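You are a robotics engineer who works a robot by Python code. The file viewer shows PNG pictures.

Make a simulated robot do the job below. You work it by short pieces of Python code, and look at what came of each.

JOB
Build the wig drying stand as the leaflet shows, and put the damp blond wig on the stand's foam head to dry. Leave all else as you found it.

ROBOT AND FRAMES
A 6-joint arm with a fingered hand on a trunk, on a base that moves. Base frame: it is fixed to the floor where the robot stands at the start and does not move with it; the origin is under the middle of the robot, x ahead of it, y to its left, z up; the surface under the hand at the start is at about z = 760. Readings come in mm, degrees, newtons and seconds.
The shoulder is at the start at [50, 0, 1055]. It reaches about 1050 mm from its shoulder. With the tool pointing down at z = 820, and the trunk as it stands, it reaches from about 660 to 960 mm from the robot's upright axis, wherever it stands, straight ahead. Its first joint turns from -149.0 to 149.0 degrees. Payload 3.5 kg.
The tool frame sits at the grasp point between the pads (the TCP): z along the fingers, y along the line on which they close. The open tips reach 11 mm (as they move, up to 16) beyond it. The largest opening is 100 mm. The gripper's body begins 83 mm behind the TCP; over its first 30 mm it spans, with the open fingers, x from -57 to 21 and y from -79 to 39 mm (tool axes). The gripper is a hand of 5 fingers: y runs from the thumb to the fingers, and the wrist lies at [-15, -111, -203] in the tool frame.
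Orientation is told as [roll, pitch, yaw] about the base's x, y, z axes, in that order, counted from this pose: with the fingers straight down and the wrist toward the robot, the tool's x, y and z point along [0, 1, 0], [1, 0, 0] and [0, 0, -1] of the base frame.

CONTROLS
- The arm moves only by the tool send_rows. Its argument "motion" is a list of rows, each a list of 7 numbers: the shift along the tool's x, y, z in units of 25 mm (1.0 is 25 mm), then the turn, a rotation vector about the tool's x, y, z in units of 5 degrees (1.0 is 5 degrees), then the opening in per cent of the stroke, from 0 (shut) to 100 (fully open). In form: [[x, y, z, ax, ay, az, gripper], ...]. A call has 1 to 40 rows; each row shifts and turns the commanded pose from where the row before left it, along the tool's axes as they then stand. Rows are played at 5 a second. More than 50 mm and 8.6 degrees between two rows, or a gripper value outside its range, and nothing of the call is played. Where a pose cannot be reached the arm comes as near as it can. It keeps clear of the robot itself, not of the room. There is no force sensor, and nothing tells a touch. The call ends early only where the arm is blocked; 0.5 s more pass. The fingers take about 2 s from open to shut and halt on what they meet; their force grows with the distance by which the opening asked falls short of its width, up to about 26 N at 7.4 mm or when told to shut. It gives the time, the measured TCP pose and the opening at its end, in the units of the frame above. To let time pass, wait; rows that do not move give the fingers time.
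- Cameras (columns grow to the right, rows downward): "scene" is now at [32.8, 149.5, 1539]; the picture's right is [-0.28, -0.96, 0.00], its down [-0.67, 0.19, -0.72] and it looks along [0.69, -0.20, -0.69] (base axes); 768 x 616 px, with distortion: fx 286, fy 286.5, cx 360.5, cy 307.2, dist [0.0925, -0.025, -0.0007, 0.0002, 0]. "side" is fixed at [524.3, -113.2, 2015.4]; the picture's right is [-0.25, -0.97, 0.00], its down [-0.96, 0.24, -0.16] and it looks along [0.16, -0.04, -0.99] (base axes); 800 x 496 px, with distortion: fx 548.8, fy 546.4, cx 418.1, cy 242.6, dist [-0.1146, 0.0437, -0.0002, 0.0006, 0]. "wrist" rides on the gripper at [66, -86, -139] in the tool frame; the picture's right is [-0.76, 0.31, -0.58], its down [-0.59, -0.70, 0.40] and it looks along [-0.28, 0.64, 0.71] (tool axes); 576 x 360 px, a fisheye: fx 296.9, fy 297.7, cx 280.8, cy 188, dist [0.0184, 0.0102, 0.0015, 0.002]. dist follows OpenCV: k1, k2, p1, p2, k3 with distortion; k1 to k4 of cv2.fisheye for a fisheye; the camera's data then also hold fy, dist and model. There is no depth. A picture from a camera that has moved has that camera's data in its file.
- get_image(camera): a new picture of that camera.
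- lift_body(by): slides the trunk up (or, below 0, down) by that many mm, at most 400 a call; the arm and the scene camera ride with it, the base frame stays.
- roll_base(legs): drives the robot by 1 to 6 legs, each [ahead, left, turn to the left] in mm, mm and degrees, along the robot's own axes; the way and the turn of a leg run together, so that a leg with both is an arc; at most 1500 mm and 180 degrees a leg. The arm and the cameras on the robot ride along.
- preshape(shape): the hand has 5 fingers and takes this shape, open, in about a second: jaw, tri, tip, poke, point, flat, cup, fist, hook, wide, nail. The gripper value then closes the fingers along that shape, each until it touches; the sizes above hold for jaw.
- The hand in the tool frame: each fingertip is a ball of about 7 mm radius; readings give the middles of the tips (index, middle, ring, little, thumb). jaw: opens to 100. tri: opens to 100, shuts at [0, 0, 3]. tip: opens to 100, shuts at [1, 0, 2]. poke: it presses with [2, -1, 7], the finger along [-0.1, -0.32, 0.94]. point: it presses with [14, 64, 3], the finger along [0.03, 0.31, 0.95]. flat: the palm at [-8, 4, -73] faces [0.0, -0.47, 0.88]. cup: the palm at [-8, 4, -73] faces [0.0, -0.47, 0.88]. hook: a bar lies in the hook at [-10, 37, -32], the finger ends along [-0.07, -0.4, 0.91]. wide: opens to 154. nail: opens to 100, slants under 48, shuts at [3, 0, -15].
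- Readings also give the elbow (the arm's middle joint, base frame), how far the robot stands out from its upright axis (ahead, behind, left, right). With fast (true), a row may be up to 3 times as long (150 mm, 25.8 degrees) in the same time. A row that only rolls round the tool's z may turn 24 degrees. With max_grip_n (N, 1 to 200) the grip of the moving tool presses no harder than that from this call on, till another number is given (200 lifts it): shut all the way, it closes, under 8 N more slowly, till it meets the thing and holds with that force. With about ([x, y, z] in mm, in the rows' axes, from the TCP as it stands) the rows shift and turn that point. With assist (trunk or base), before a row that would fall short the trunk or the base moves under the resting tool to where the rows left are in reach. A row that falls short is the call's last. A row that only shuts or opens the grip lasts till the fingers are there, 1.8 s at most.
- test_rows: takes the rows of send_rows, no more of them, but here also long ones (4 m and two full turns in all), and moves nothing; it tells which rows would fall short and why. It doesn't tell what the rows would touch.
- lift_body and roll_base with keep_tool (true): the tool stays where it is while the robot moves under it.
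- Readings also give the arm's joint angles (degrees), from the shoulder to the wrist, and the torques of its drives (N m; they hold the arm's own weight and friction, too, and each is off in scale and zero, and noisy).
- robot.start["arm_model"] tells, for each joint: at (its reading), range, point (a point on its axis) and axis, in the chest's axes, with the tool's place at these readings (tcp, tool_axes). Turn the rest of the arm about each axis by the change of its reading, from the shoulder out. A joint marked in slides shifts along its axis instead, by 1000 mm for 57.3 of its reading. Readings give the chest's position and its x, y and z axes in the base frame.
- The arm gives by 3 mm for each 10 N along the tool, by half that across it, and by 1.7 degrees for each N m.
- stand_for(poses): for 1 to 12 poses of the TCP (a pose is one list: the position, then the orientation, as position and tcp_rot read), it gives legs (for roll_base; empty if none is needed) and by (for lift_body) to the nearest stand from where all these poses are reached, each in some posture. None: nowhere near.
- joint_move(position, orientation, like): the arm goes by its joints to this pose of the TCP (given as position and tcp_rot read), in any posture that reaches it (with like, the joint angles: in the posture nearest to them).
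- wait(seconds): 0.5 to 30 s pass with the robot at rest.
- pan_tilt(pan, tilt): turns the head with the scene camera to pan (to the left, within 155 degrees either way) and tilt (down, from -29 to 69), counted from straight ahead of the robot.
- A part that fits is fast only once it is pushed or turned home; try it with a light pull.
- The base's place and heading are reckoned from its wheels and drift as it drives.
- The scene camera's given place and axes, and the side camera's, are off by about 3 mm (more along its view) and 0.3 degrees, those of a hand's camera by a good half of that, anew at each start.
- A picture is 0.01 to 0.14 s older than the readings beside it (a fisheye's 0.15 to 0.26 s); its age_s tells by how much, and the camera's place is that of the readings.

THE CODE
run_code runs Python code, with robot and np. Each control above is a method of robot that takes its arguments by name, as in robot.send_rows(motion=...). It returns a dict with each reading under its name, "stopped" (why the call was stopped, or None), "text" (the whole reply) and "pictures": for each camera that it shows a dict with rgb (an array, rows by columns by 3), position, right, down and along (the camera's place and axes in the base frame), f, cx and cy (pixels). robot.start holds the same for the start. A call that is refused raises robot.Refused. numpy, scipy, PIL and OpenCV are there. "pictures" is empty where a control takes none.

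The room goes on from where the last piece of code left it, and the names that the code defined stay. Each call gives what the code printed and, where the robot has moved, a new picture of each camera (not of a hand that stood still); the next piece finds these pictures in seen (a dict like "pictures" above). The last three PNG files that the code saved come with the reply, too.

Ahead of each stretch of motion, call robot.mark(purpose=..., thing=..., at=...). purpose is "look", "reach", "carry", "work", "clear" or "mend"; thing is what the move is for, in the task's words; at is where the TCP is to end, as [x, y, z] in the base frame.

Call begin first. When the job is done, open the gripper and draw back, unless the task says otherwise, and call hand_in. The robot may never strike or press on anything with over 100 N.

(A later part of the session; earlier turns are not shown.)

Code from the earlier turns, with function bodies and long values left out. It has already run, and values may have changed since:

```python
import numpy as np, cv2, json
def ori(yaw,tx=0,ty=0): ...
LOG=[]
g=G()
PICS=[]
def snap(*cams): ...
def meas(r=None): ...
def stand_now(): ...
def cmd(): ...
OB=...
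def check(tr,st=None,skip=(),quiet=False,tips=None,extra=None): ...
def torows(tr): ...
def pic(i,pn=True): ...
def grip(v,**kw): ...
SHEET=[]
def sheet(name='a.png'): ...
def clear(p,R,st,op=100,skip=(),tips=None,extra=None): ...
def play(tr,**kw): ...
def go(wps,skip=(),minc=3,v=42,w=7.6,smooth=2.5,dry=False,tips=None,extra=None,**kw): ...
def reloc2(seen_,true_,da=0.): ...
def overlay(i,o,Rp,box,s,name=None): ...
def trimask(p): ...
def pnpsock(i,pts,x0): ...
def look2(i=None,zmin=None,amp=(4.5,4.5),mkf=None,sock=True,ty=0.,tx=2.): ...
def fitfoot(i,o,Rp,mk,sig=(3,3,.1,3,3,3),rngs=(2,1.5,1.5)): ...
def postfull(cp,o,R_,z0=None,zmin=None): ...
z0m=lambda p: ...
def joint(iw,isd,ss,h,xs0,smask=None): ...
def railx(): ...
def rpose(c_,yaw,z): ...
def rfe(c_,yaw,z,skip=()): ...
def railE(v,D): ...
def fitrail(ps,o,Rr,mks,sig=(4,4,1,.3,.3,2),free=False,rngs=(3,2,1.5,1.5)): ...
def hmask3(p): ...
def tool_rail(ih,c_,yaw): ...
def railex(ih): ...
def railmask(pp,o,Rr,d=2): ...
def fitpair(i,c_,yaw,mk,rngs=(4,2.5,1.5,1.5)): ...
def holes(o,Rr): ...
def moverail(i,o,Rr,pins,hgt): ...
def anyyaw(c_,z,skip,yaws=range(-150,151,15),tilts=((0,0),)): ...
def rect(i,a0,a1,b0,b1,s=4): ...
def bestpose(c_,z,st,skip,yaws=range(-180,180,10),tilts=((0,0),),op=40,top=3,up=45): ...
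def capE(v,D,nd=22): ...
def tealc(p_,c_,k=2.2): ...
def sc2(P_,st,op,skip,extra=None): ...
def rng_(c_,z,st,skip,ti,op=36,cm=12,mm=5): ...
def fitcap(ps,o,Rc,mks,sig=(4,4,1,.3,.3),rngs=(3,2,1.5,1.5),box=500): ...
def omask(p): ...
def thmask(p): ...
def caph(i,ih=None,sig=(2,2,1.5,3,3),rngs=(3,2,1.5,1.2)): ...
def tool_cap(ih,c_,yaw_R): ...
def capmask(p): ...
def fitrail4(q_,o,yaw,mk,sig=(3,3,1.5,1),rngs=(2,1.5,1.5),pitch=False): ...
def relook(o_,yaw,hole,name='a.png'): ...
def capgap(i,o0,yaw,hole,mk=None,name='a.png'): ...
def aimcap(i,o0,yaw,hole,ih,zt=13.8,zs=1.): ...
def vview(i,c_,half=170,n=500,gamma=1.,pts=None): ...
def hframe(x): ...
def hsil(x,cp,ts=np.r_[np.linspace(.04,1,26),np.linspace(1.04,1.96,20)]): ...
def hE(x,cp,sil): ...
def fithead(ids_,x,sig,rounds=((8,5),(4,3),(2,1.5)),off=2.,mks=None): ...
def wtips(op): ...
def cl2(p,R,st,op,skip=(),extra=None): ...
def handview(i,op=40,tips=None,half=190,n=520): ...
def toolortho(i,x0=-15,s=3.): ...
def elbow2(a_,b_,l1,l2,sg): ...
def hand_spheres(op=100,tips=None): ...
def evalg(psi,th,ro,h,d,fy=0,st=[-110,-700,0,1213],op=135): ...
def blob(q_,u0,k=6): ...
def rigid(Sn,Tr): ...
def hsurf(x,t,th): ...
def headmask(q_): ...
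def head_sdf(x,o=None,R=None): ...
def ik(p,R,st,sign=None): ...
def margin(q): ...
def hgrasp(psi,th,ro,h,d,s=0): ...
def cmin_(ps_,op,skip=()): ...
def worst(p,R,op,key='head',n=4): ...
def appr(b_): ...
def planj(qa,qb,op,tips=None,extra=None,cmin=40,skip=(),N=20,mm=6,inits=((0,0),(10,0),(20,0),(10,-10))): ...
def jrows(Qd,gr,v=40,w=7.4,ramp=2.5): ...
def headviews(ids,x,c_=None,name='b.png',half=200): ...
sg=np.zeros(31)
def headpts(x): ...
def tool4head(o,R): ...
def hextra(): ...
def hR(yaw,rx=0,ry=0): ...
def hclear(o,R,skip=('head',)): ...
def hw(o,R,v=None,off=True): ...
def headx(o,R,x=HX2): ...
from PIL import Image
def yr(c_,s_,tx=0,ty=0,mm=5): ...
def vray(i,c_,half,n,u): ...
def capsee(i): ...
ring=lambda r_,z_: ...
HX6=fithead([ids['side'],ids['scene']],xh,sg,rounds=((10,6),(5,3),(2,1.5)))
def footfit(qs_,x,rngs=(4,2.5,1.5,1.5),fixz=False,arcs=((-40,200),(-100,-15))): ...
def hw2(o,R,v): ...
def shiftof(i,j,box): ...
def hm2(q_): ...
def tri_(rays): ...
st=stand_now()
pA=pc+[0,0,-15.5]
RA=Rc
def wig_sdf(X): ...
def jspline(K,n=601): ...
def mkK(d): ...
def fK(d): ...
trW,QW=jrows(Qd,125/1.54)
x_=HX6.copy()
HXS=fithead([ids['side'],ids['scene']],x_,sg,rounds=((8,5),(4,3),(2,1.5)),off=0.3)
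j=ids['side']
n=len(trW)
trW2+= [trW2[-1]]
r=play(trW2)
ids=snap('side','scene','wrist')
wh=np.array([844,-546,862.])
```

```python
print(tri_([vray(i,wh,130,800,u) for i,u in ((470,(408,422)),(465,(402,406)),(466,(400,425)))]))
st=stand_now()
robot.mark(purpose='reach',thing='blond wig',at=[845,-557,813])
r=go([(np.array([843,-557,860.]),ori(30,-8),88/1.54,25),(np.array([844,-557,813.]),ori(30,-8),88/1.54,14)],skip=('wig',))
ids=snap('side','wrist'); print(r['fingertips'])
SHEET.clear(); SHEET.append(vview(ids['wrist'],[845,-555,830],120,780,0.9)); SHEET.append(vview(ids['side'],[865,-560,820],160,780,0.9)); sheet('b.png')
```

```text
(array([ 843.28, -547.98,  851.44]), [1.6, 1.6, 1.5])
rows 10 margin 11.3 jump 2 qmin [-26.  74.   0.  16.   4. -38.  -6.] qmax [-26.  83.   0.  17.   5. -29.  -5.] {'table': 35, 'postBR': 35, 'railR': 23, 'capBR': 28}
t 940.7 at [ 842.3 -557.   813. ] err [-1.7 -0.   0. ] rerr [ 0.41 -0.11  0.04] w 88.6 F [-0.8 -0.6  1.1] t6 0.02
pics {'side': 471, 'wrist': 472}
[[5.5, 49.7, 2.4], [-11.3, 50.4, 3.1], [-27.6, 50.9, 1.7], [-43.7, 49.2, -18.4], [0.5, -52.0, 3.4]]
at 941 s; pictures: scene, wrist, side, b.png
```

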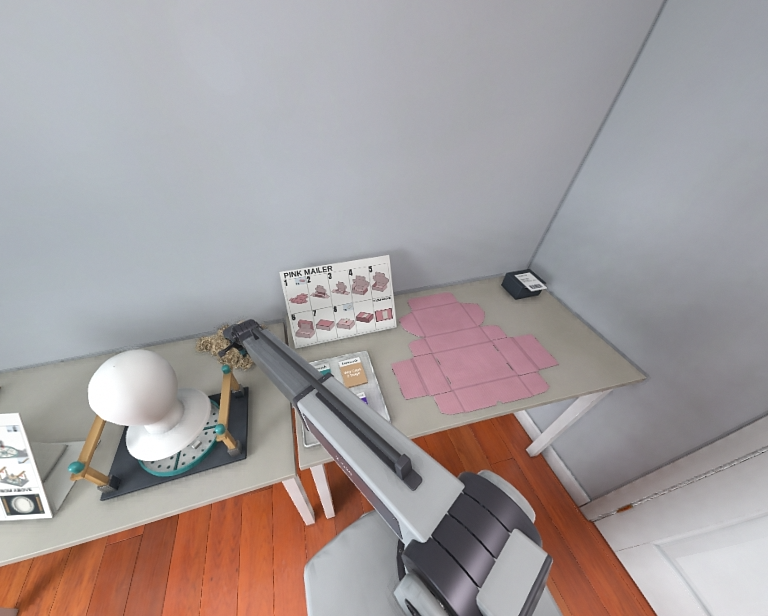

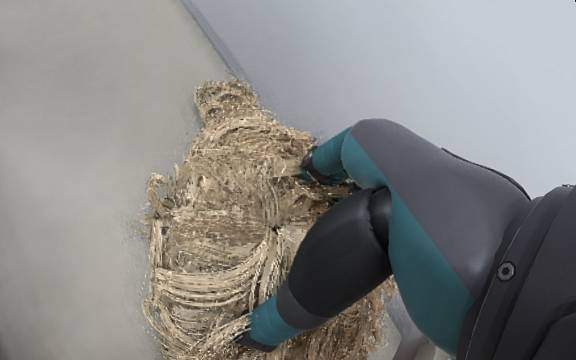

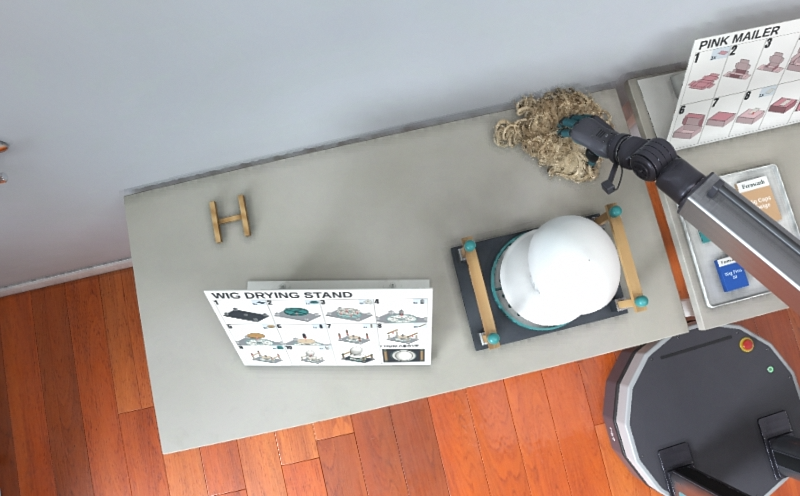

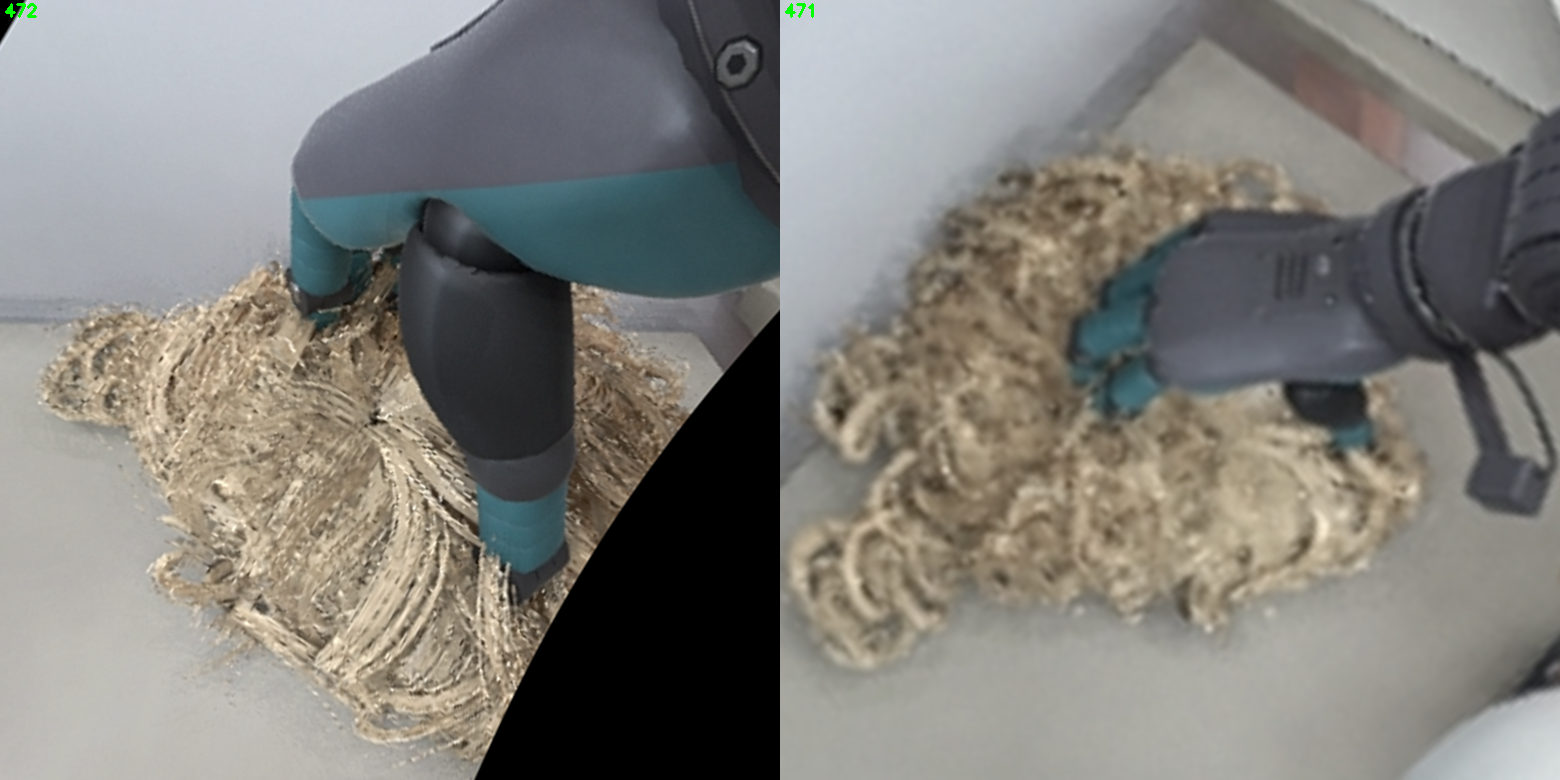

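```python
robot.mark(purpose='reach',thing='blond wig',at=[845,-557,797])
pc,Rc=cmd()
tr=[(pc+[0.4*k,0,-min(16,4*k)],Rc,float(np.interp(k,[0,7],[88/1.54,0]))) for k in range(1,8)]
tr+= [tr[-1]]*4
print(check(tr,skip=('wig',)))
r=play(tr,max_grip_n=26); print(r['fingertips'])
ids=snap('side','wrist')
SHEET.clear(); SHEET.append(vview(ids['wrist'],[845,-555,815],120,780,0.9)); SHEET.append(vview(ids['side'],[865,-560,820],160,780,0.9)); sheet('b.png')
```

```text
rows 11 margin 9.0 jump 0 qmin [-26.  73.   0.  17.   5. -29.  -7.] qmax [-26.  74.   0.  17.   5. -28.  -6.] {'table': 22, 'postBR': 33, 'railR': 20, 'capBR': 29}
(np.float64(9.020850788005637), {'table': 22.291403939419297, 'table2': 158.17729695602665, 'wall': 88.86963529932837, 'leaflet': 398.60718092083107, 'leaflet2': 102.79740612592207, 'head': 82.31748552211741, 'struts': 364.78306366779896, 'tray': 136.69057747514765, 'sockets': 91.99417639533507, 'towel': 1085.9715994732728, 'column': 129.64792516440704, 'spk2': 175.47504492651052, 'rest': 732.7565769188725, 'postFL': 355.68406785974247, 'postBL': 269.4428167888654, 'postBR': 32.821280675961596, 'postFR': 162.33574376369896, 'railR': 19.657533190439075, 'railL': 264.95147700244127, 'capFR': 150.52586151704227, 'capBL': 268.1823444953348, 'capFL': 354.83572212204587, 'tray2': 177.20140502039138, 'boxes2': 171.67654682417202, 'capBR': 28.831483645116172}, np.float64(0.27462659436217507))
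t 943.7 at [ 846.8 -556.1  796.9] err [ 0.   0.9 -0.1] rerr [0.31 0.06 0.14] w 15.1 F [2.3 1.6 2.3] t6 -0.04
[[6.3, 10.2, 1.9], [-10.4, 4.3, 5.9], [-27.9, 1.0, 0.4], [-42.7, 37.3, -13.7], [-1.6, -29.2, 2.9]]
pics {'side': 473, 'wrist': 474}
at 944 s; pictures: scene, wrist, side, b.png
```

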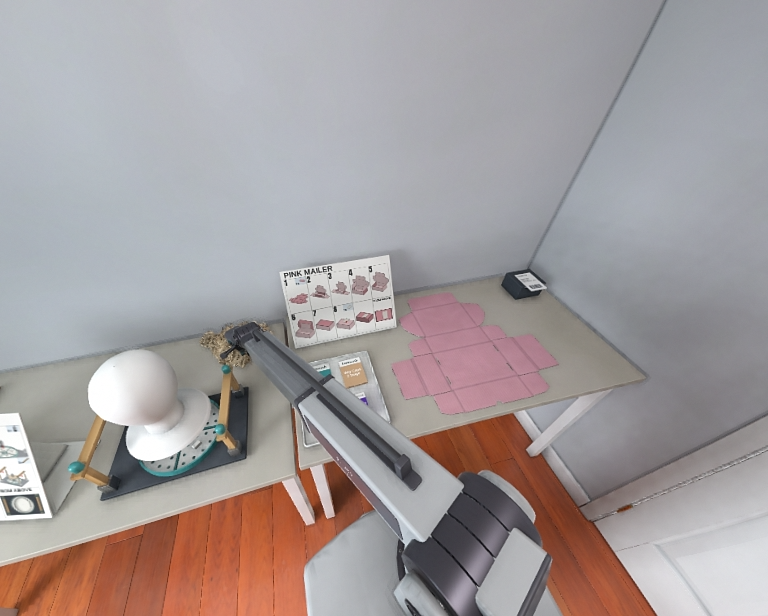

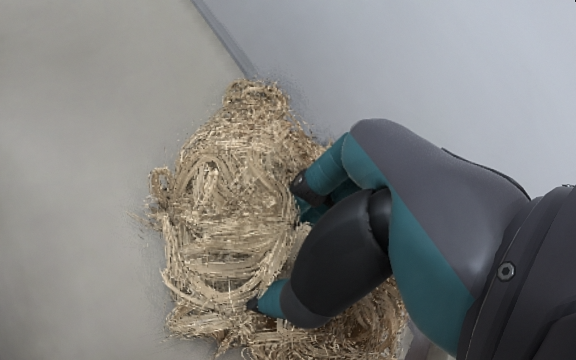

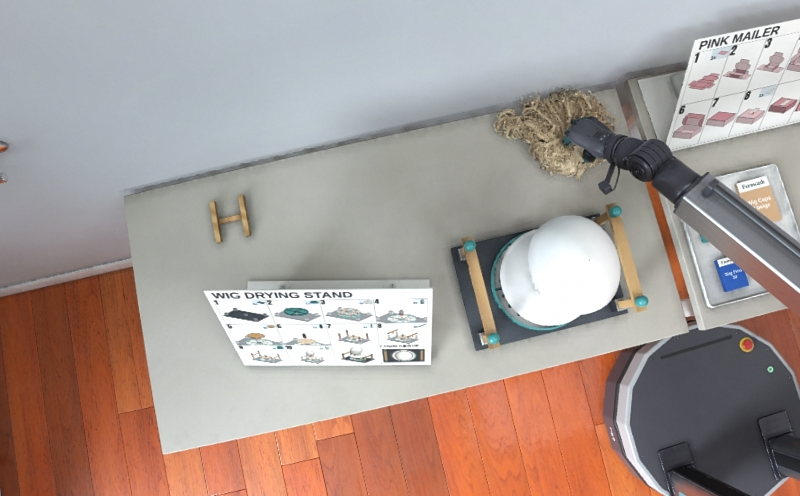

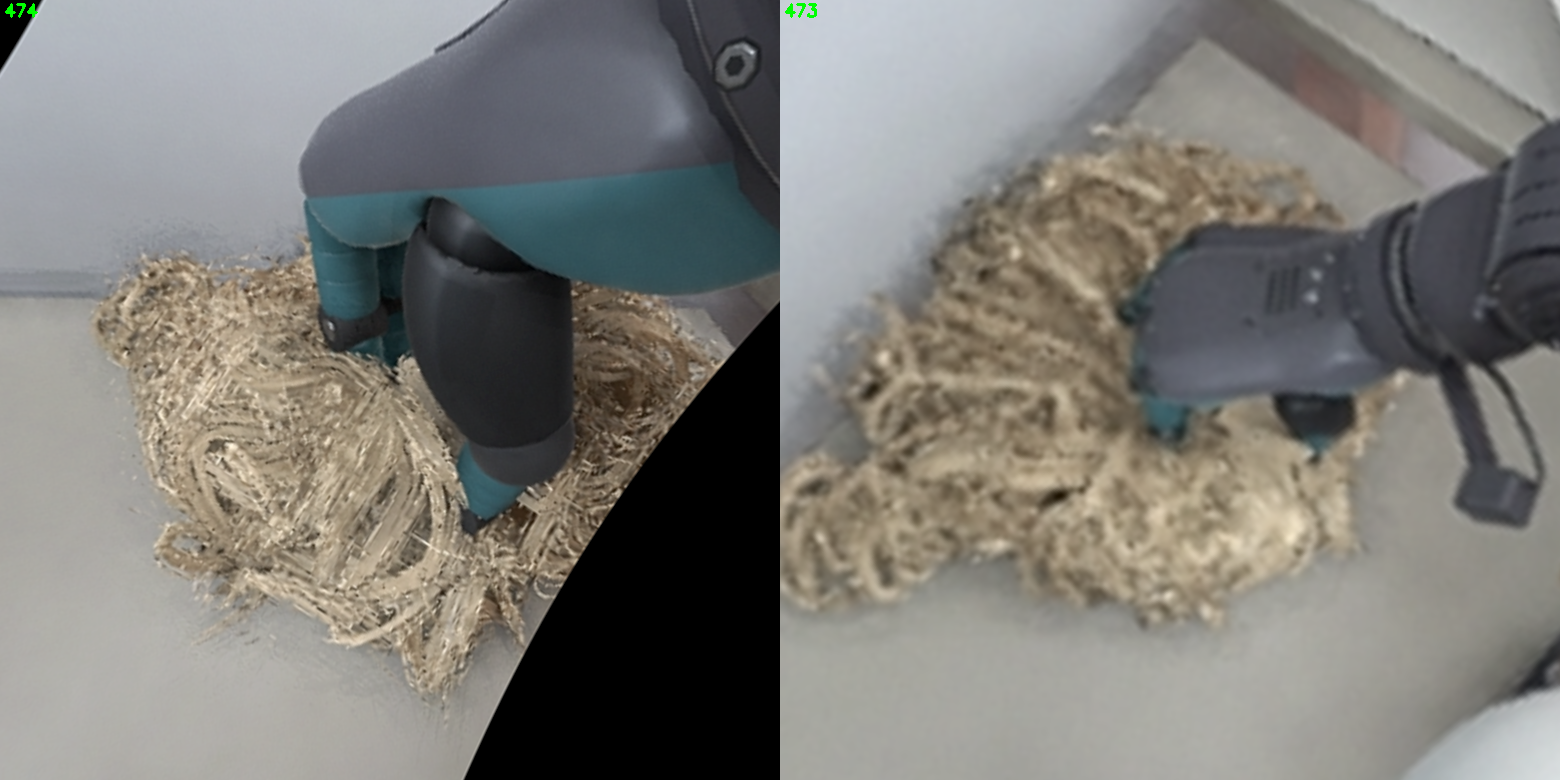

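```python
robot.mark(purpose='carry',thing='blond wig',at=[566,-408,1170])
r=go([(np.array([848,-557,850.]),ori(30,-7),0,12),(np.array([846,-555,930.]),ori(30,-5),0,20),(np.array([835,-548,1040.]),ori(34,-2),0,28)],skip=('wig',))
print(r['fingertips'])
ids=snap('side','scene','wrist')
SHEET.clear(); SHEET.append(vview(ids['side'],[835,-548,950],180,780,0.9)); SHEET.append(vview(ids['scene'],[835,-548,950],180,780,0.9)); sheet('b.png')
```

```text
rows 16 margin 9.1 jump 3 qmin [-27.  73.   0.  16.   3. -53.  -9.] qmax [-26.  92.   0.  17.   5. -28.  -5.] {'table': 27, 'postBR': 35, 'railR': 21, 'capBR': 31}
t 947.4 at [ 834.7 -549.3 1039.8] err [-0.3 -1.3 -0.2] rerr [ 0.06 -0.08 -0.2 ] w 0.0 F [-0.4 -0.3  1.1] t6 0.01
[[3.7, 3.2, 0.1], [-11.9, 1.4, 3.1], [-28.0, 4.1, -0.2], [-42.5, 5.5, -13.2], [-2.1, -3.0, 1.0]]
pics {'side': 475, 'scene': 476, 'wrist': 477}
at 947 s; pictures: scene, wrist, side, b.png
```

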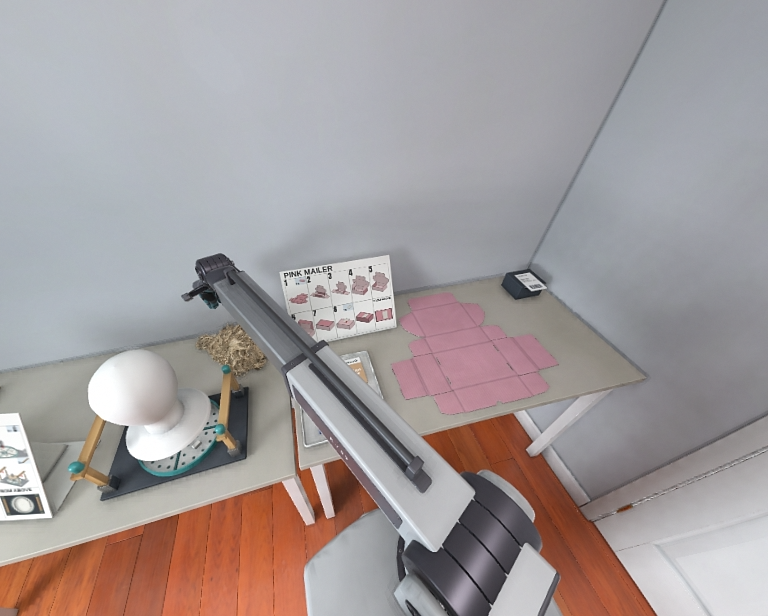

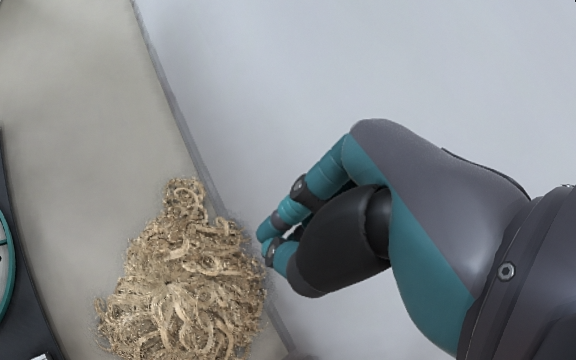

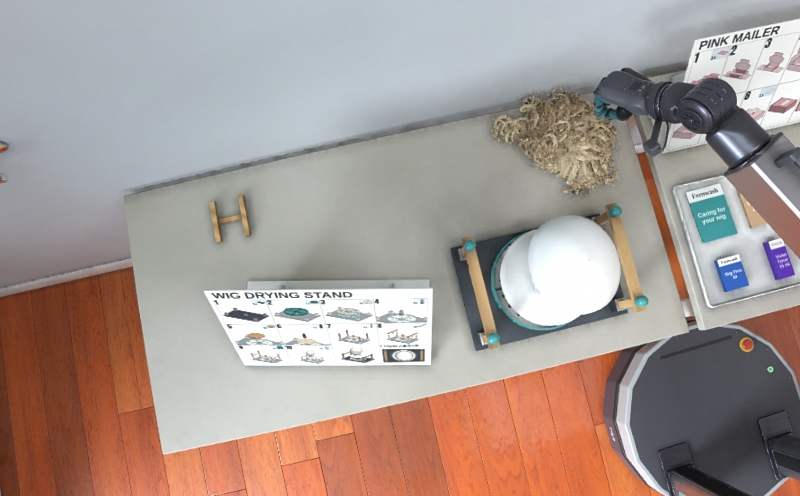

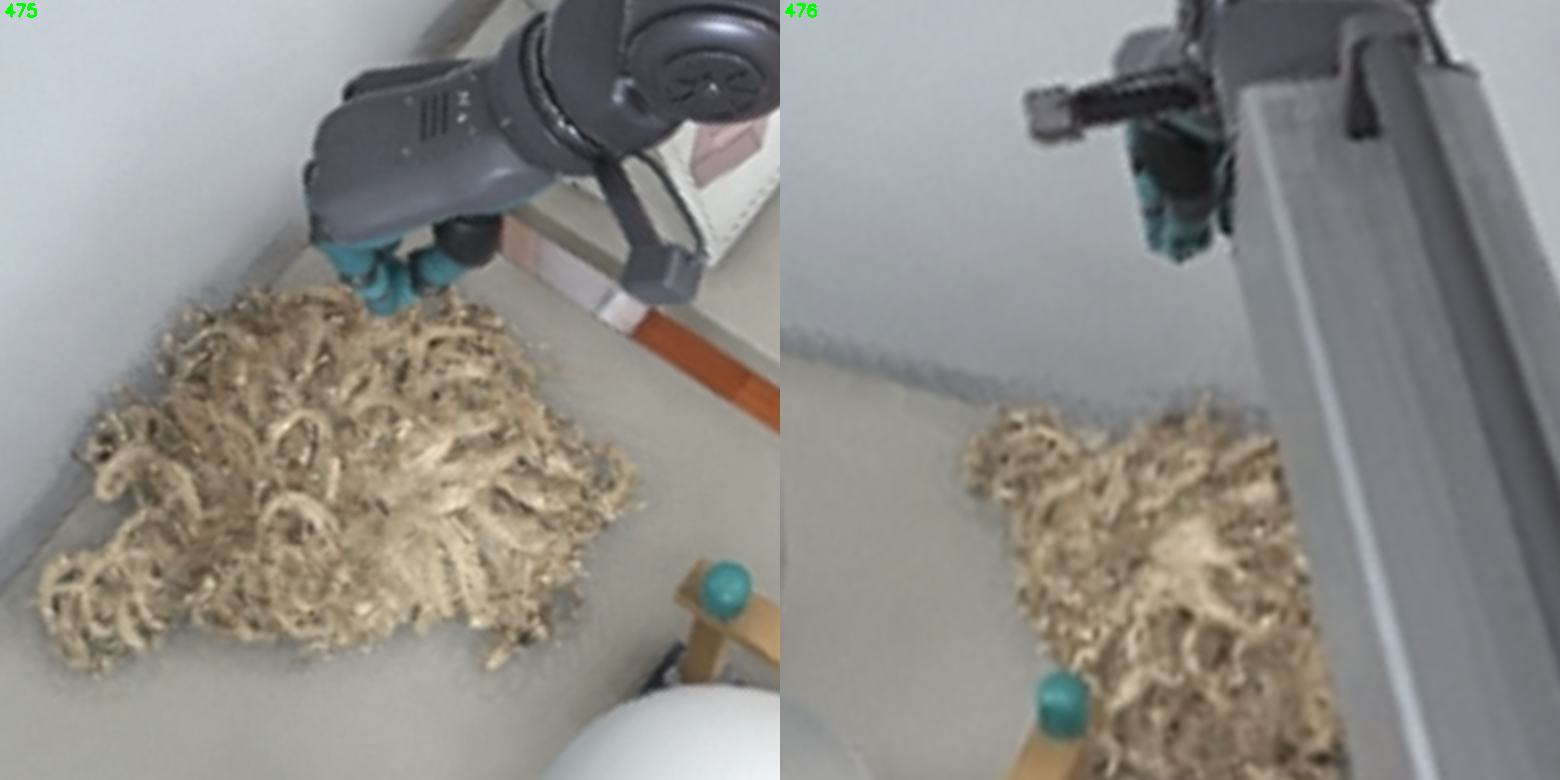

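```python
for l in LOG[3:9]: print(l['time_s'],np.round(l['position']),l['gripper_width'],l['fingertips'])
wh=np.array([830,-550,850.])
SHEET.clear()
for i in (477,475,476): SHEET.append(vview(i,wh,150,780,0.9,np.array([wh])))
SHEET.append(vview(16,[604,-591,815],120,780,0.9))
Image.fromarray(np.vstack([np.hstack(SHEET[:2]),np.hstack(SHEET[2:])])).save('b.png')
```

```text
16.0 [ 601. -598.  825.] 99.8 [[6.6, 55.5, 0.6], [-11.9, 56.9, 4.1], [-27.5, 57.1, 0.2], [-43.1, 52.9, -20.3], [0.6, -58.3, 3.2]]
17.3 [ 600. -598.  807.] 99.8 [[6.6, 55.5, 0.6], [-11.9, 56.9, 4.1], [-27.5, 57.1, 0.2], [-43.1, 52.9, -20.3], [0.6, -58.3, 3.2]]
18.4 [ 600. -600.  798.] 49.5 [[5.2, 27.5, 4.7], [-11.2, 35.4, 5.0], [-27.1, 41.3, 1.1], [-42.8, 40.2, -14.7], [0.8, -18.3, 1.8]]
19.6 [ 600. -600.  798.] 21.1 [[4.8, 14.8, 2.4], [-11.1, 15.2, 2.6], [-26.7, 17.2, 0.8], [-42.1, 18.1, -11.3], [2.2, -3.0, -3.7]]
22.2 [ 598. -604.  898.] 10.3 [[1.3, 15.2, 2.8], [-11.3, 12.1, 2.5], [-27.0, 7.1, -0.3], [-42.7, 8.8, -11.5], [1.6, -3.8, -0.3]]
24.7 [ 612. -609.  924.] 10.2 [[1.3, 15.2, 2.8], [-11.3, 12.1, 2.5], [-27.0, 7.1, -0.3], [-42.7, 8.8, -11.5], [1.6, -3.8, -0.3]]
at 947 s; pictures: b.png
```

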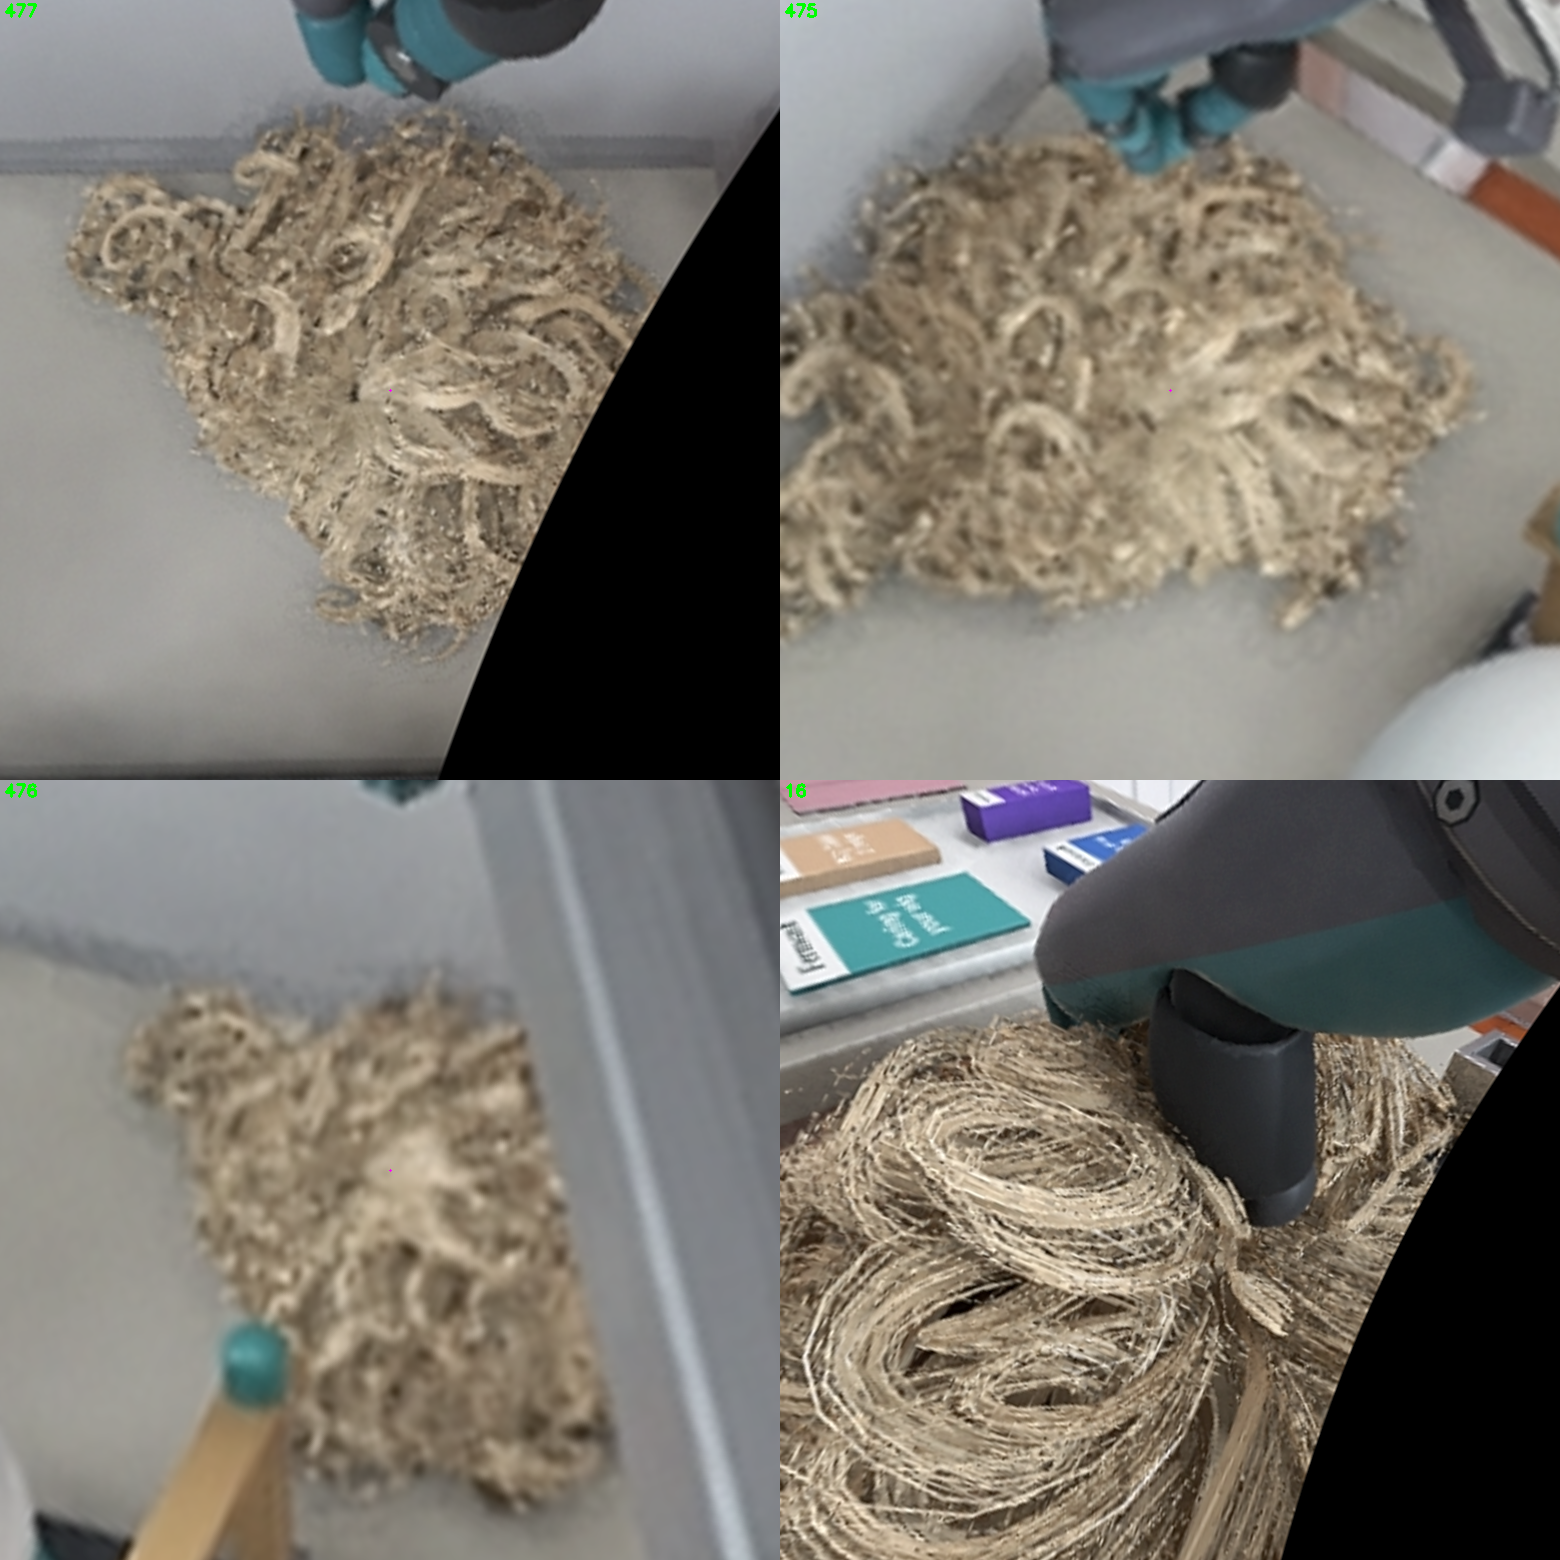

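```python
print(tri_([vray(i,wh,150,780,u) for i,u in ((477,(355,398)),(475,(375,430)),(476,(350,410)))]))
st=stand_now()
for c_ in ((835,-545),(845,-550)):
  for yaw in (5,15,25,35):
    for tx in (0,-4,-8):
        p=np.array([*c_,783.]); R=ori(yaw,tx); cl=clear(p,R,st,110,('wig',),wtips(110)); print(c_,yaw,tx,'m',round(margin(ik(p,R,st)[0])),{k:round(v) for k,v in cl.items() if v<45})
```

```text
(array([ 828.62, -536.13,  837.29]), [2.4, 1.4, 2.3])
(835, -545) 5 0 m 1 {'table': 14, 'postBR': 35, 'railR': 34, 'capBR': 23}
(835, -545) 5 -4 m 4 {'table': 11, 'postBR': 20, 'railR': 20, 'capBR': 7}
(835, -545) 5 -8 m 7 {'table': 6, 'postBR': 4, 'railR': 6, 'capBR': -8}
(835, -545) 15 0 m 3 {'table': 14, 'postBR': 43, 'railR': 39, 'capBR': 31}
(835, -545) 15 -4 m 6 {'table': 11, 'postBR': 29, 'railR': 25, 'capBR': 17}
(835, -545) 15 -8 m 9 {'table': 6, 'postBR': 16, 'railR': 12, 'capBR': 4}
(835, -545) 25 0 m 3 {'table': 14, 'railR': 36, 'capBR': 44}
(835, -545) 25 -4 m 6 {'table': 11, 'postBR': 39, 'railR': 26, 'capBR': 33}
(835, -545) 25 -8 m 10 {'table': 6, 'postBR': 30, 'railR': 17, 'capBR': 24}
(835, -545) 35 0 m 2 {'table': 14, 'postBR': 40, 'railR': 26, 'capBR': 37}
(835, -545) 35 -4 m 5 {'table': 11, 'postBR': 30, 'railR': 17, 'capBR': 28}
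(835, -545) 35 -8 m 8 {'table': 6, 'postBR': 20, 'railR': 9, 'capBR': 21}
(845, -550) 5 0 m -1 {'table': 14, 'postBR': 43, 'railR': 40, 'capBR': 32}
(845, -550) 5 -4 m 2 {'table': 11, 'postBR': 28, 'railR': 25, 'capBR': 16}
(845, -550) 5 -8 m 5 {'table': 6, 'postBR': 12, 'railR': 11, 'capBR': 0}
(845, -550) 15 0 m 1 {'table': 14, 'capBR': 41}
(845, -550) 15 -4 m 4 {'table': 11, 'postBR': 38, 'railR': 32, 'capBR': 27}
(845, -550) 15 -8 m 7 {'table': 6, 'postBR': 25, 'railR': 19, 'capBR': 14}
(845, -550) 25 0 m 1 {'table': 14, 'railR': 42}
(845, -550) 25 -4 m 4 {'table': 11, 'railR': 32, 'capBR': 43}
(845, -550) 25 -8 m 8 {'table': 6, 'postBR': 36, 'railR': 23, 'capBR': 34}
(845, -550) 35 0 m 0 {'table': 14, 'railR': 35}
(845, -550) 35 -4 m 3 {'table': 11, 'postBR': 38, 'railR': 26, 'capBR': 37}
(845, -550) 35 -8 m 6 {'table': 6, 'postBR': 29, 'railR': 19, 'capBR': 30}
at 947 s; pictures: none, as the robot has not moved
```

```python
robot.mark(purpose='mend',thing='blond wig',at=[838,-549,784])
R_=ori(26,-4)
r=go([(np.array([838,-549,900.]),R_,112/1.54,17),(np.array([838,-549,820.]),R_,112/1.54,24),(np.array([838,-549,784.]),R_,112/1.54,12)],skip=('wig',),tips=wtips(112))
ids=snap('side','wrist'); print(r['fingertips'])
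SHEET.clear(); SHEET.append(vview(ids['wrist'],[838,-549,800],120,780,0.9)); SHEET.append(vview(ids['side'],[850,-560,800],160,780,0.9)); sheet('b.png')
```

```text
rows 19 margin 6.1 jump 2 qmin [-28.  73.   0.  16.  -3. -53.  -8.] qmax [-27.  92.   0.  18.   5. -32.   4.] {'table': 12, 'postBR': 39, 'railR': 25, 'capBR': 37}
t 951.7 at [ 836.  -550.3  787. ] err [-2.  -1.3  3. ] rerr [0.05 0.58 0.22] w 98.2 F [-2.  -0.4  8.5] t6 -0.14
pics {'side': 478, 'wrist': 479}
[[5.8, 52.5, 0.4], [-10.5, 58.4, 1.9], [-28.0, 56.9, 0.3], [-42.6, 52.8, -20.6], [1.3, -54.9, 1.8]]
at 952 s; pictures: scene, wrist, side, b.png
```

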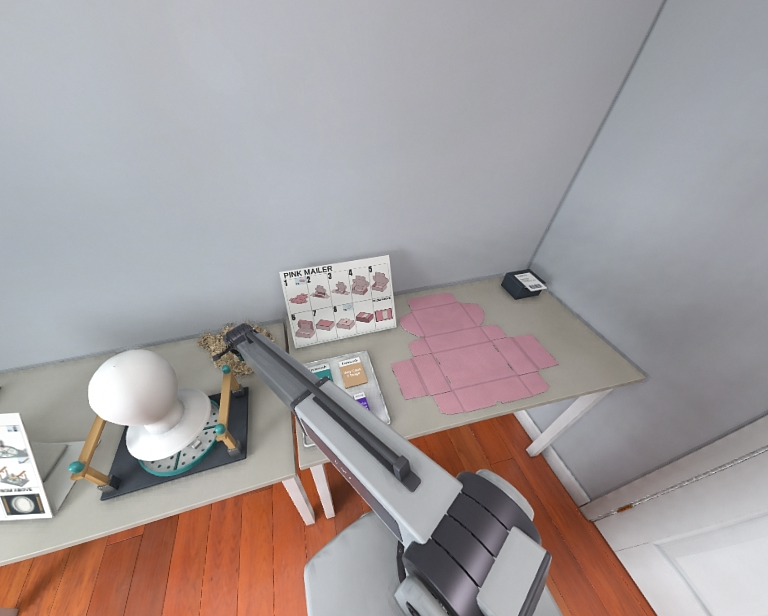

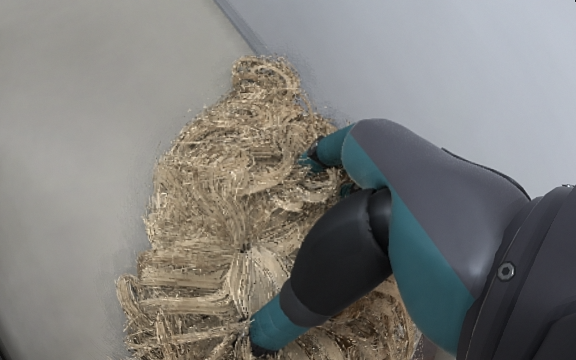

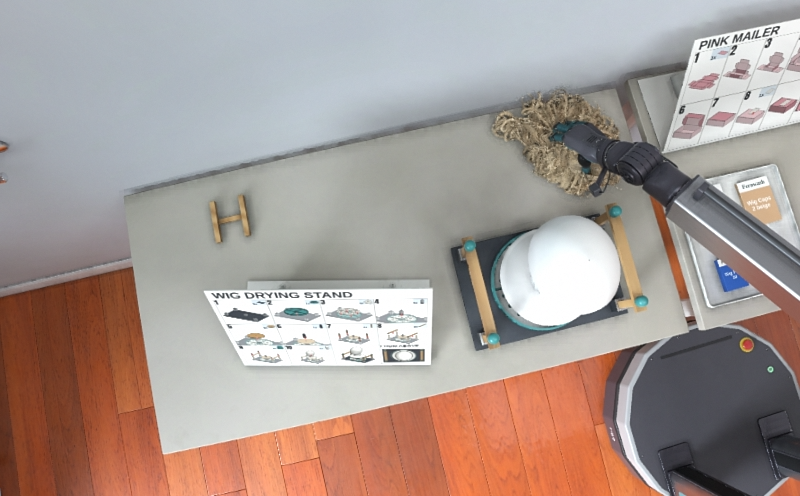

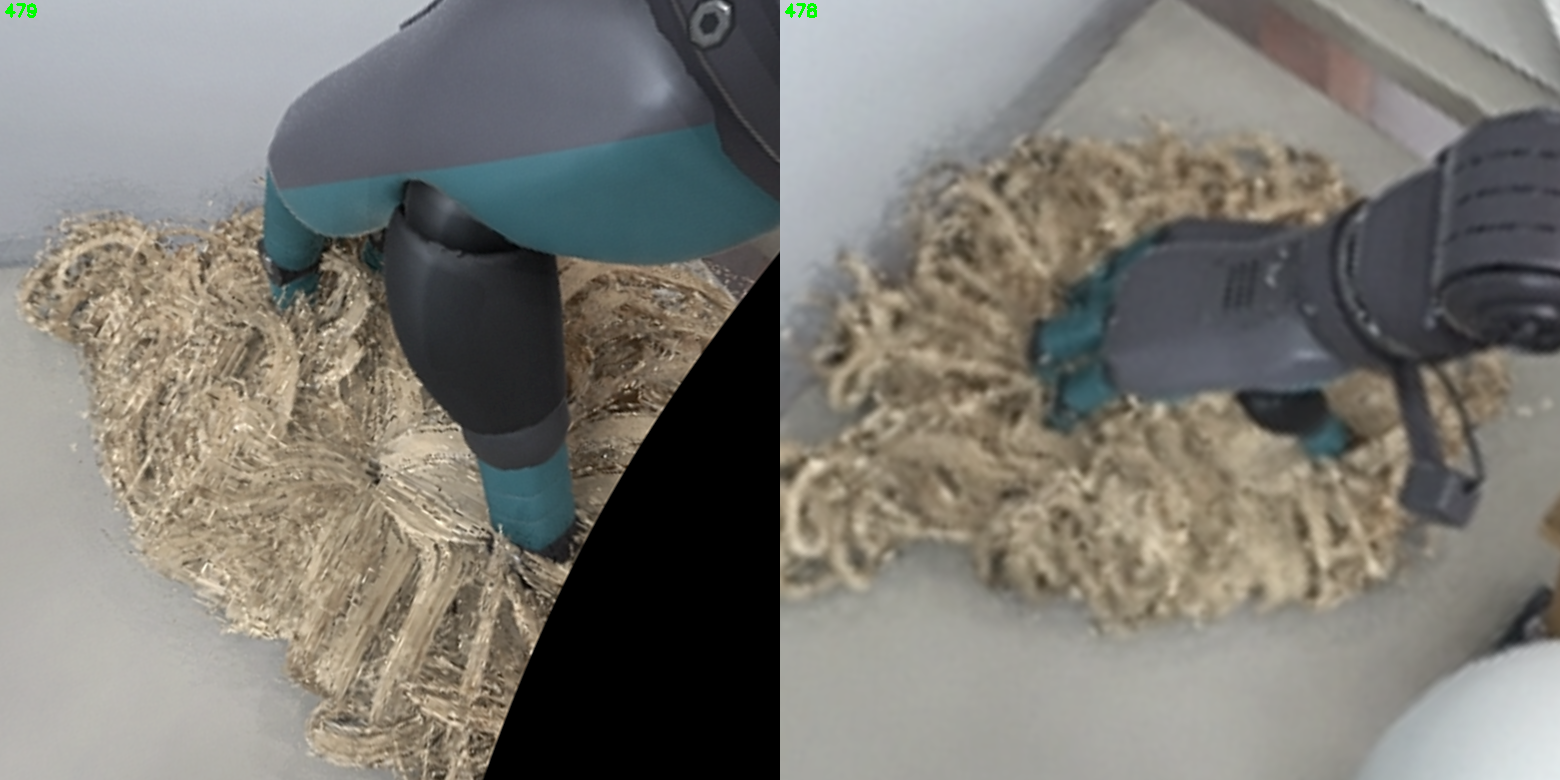

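```python
robot.mark(purpose='mend',thing='blond wig',at=[838,-549,784])
pc,Rc=cmd()
r=play([(pc,Rc,0)]*5,max_grip_n=200); print(r['fingertips'])
ids=snap('side','wrist')
SHEET.clear(); SHEET.append(vview(ids['wrist'],[838,-549,800],120,780,0.9)); SHEET.append(vview(ids['side'],[850,-560,800],160,780,0.9)); sheet('b.png')
```

```text
t 953.4 at [ 837.7 -550.2  783.2] err [-0.3 -1.2 -0.8] rerr [ 0.36 -0.05  0.22] w 25.5 F [1.9 1.2 2.7] t6 -0.07
[[4.9, 19.0, 4.9], [-11.2, 20.5, 2.6], [-28.3, 18.9, 0.9], [-42.5, 17.5, -11.6], [2.2, -7.4, -2.4]]
pics {'side': 480, 'wrist': 481}
at 954 s; pictures: scene, wrist, side, b.png
```

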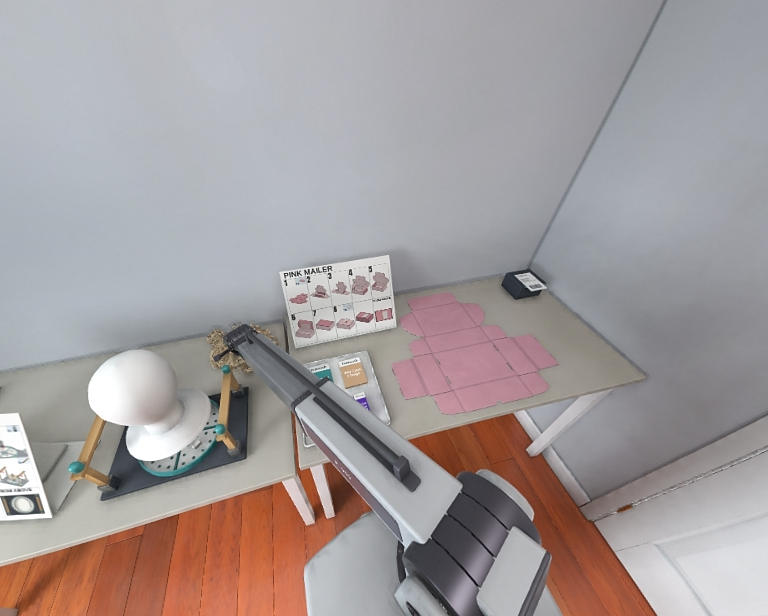

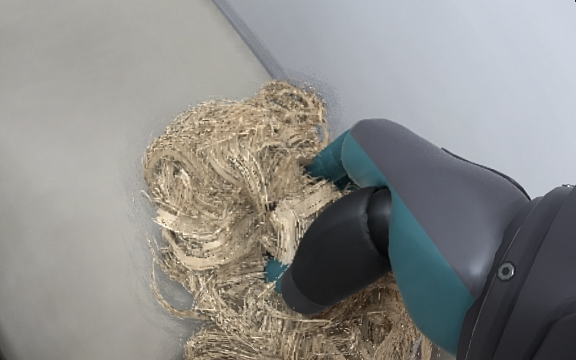

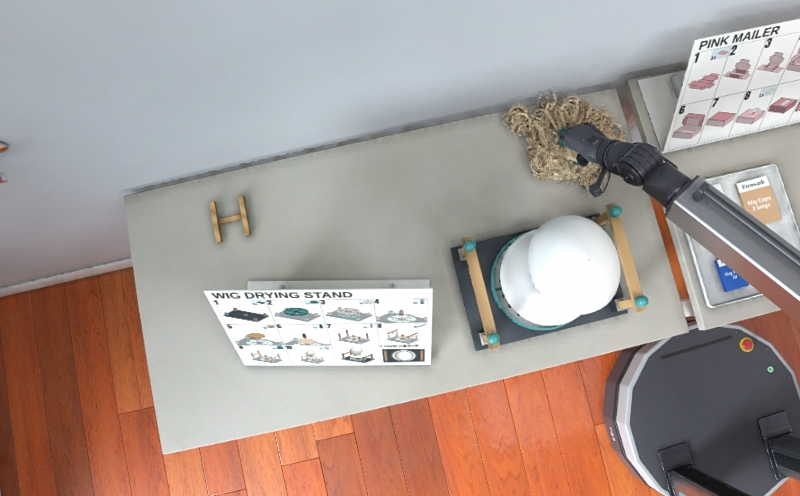

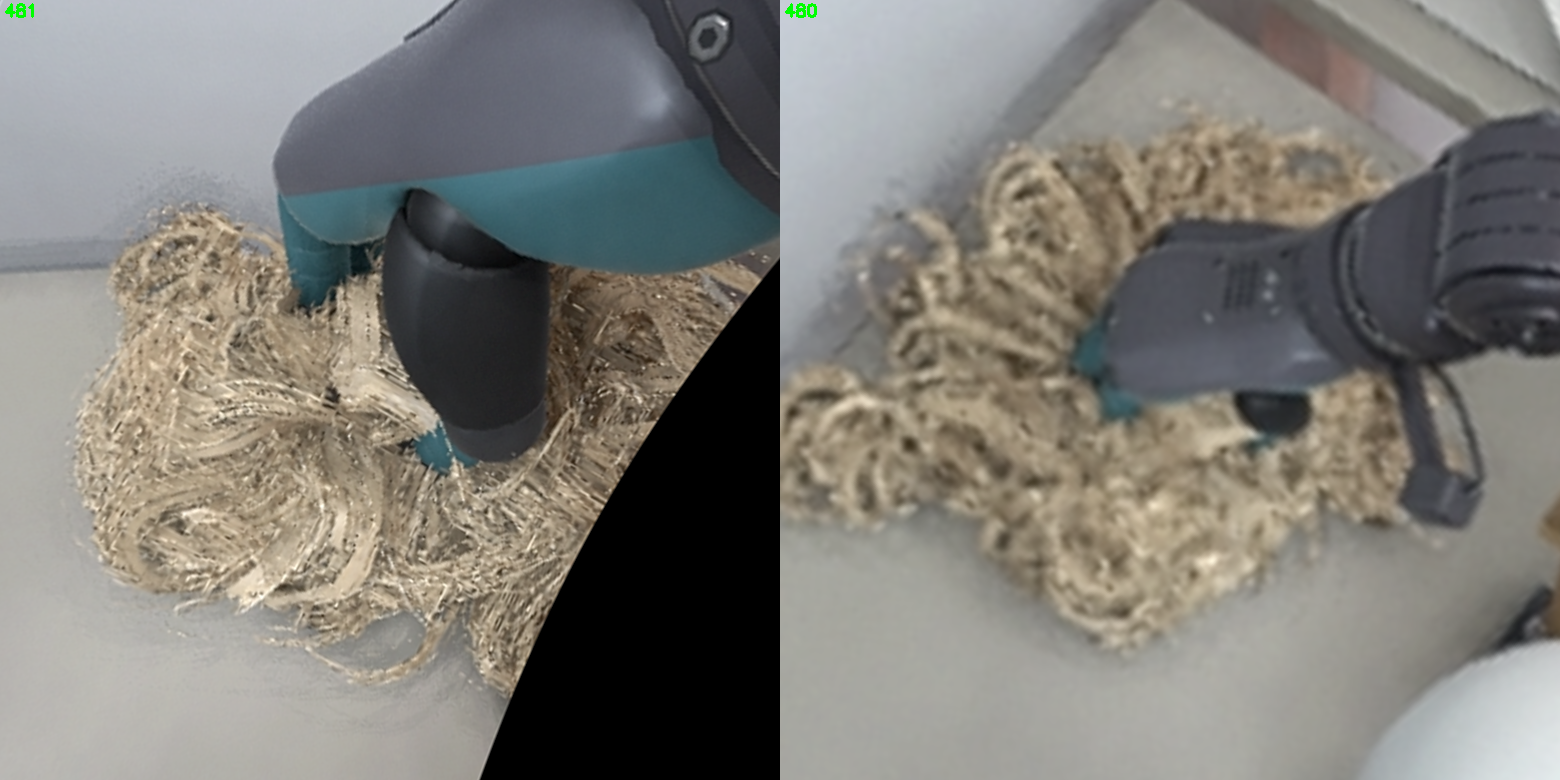

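```python
robot.mark(purpose='carry',thing='blond wig',at=[566,-408,1170])
r=go([(np.array([839,-549,830.]),ori(26,-4),0,8),(np.array([838,-548,900.]),ori(26,-3),0,15)],skip=('wig',))
print(r['fingertips'],r['gripper_width'])
if r['gripper_width']>5:
    r=go([(np.array([830,-543,1020.]),ori(30,-1),0,22)],skip=('wig',)); print(r['fingertips'])
ids=snap('side','scene','wrist'); pm,Rm=meas()
SHEET.clear(); SHEET.append(vview(ids['side'],pm-[0,0,80],180,780,0.9)); SHEET.append(vview(ids['scene'],pm-[0,0,80],180,780,0.9)); sheet('b.png')
```

```text
rows 14 margin 6.5 jump 1 qmin [-28.  73.   0.  17.  -3. -41.   3.] qmax [-28.  81.   0.  18.  -2. -32.   4.] {'table': 14, 'postBR': 39, 'railR': 25, 'capBR': 37}
t 956.8 at [ 838.  -547.2  899.8] err [ 0.   0.8 -0.2] rerr [ 0.36 -0.05  0.12] w 5.3 F [-0.7 -0.3 -0.9] t6 0.01
[[7.8, 11.8, 3.4], [-12.4, 11.2, 4.6], [-27.7, 5.0, 1.6], [-43.1, 4.8, -12.0], [5.0, -11.0, 1.9]] 5.3
rows 9 margin 14.3 jump 2 qmin [-28.  82.   0.  16.  -2. -53.  -2.] qmax [-28.  91.   0.  17.   1. -42.   3.] {}
t 959.5 at [ 829.6 -542.5 1018.5] err [-0.4  0.5 -1.5] rerr [ 0.4   0.11 -0.19] w 5.0 F [-0.1 -0.1 -0.7] t6 0.01
[[7.8, 11.8, 3.4], [-11.8, 10.9, 3.7], [-27.7, 5.0, 1.6], [-43.1, 4.8, -12.0], [5.9, -10.8, 1.9]]
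pics {'side': 482, 'scene': 483, 'wrist': 484}
at 961 s; pictures: scene, wrist, side, b.png
```

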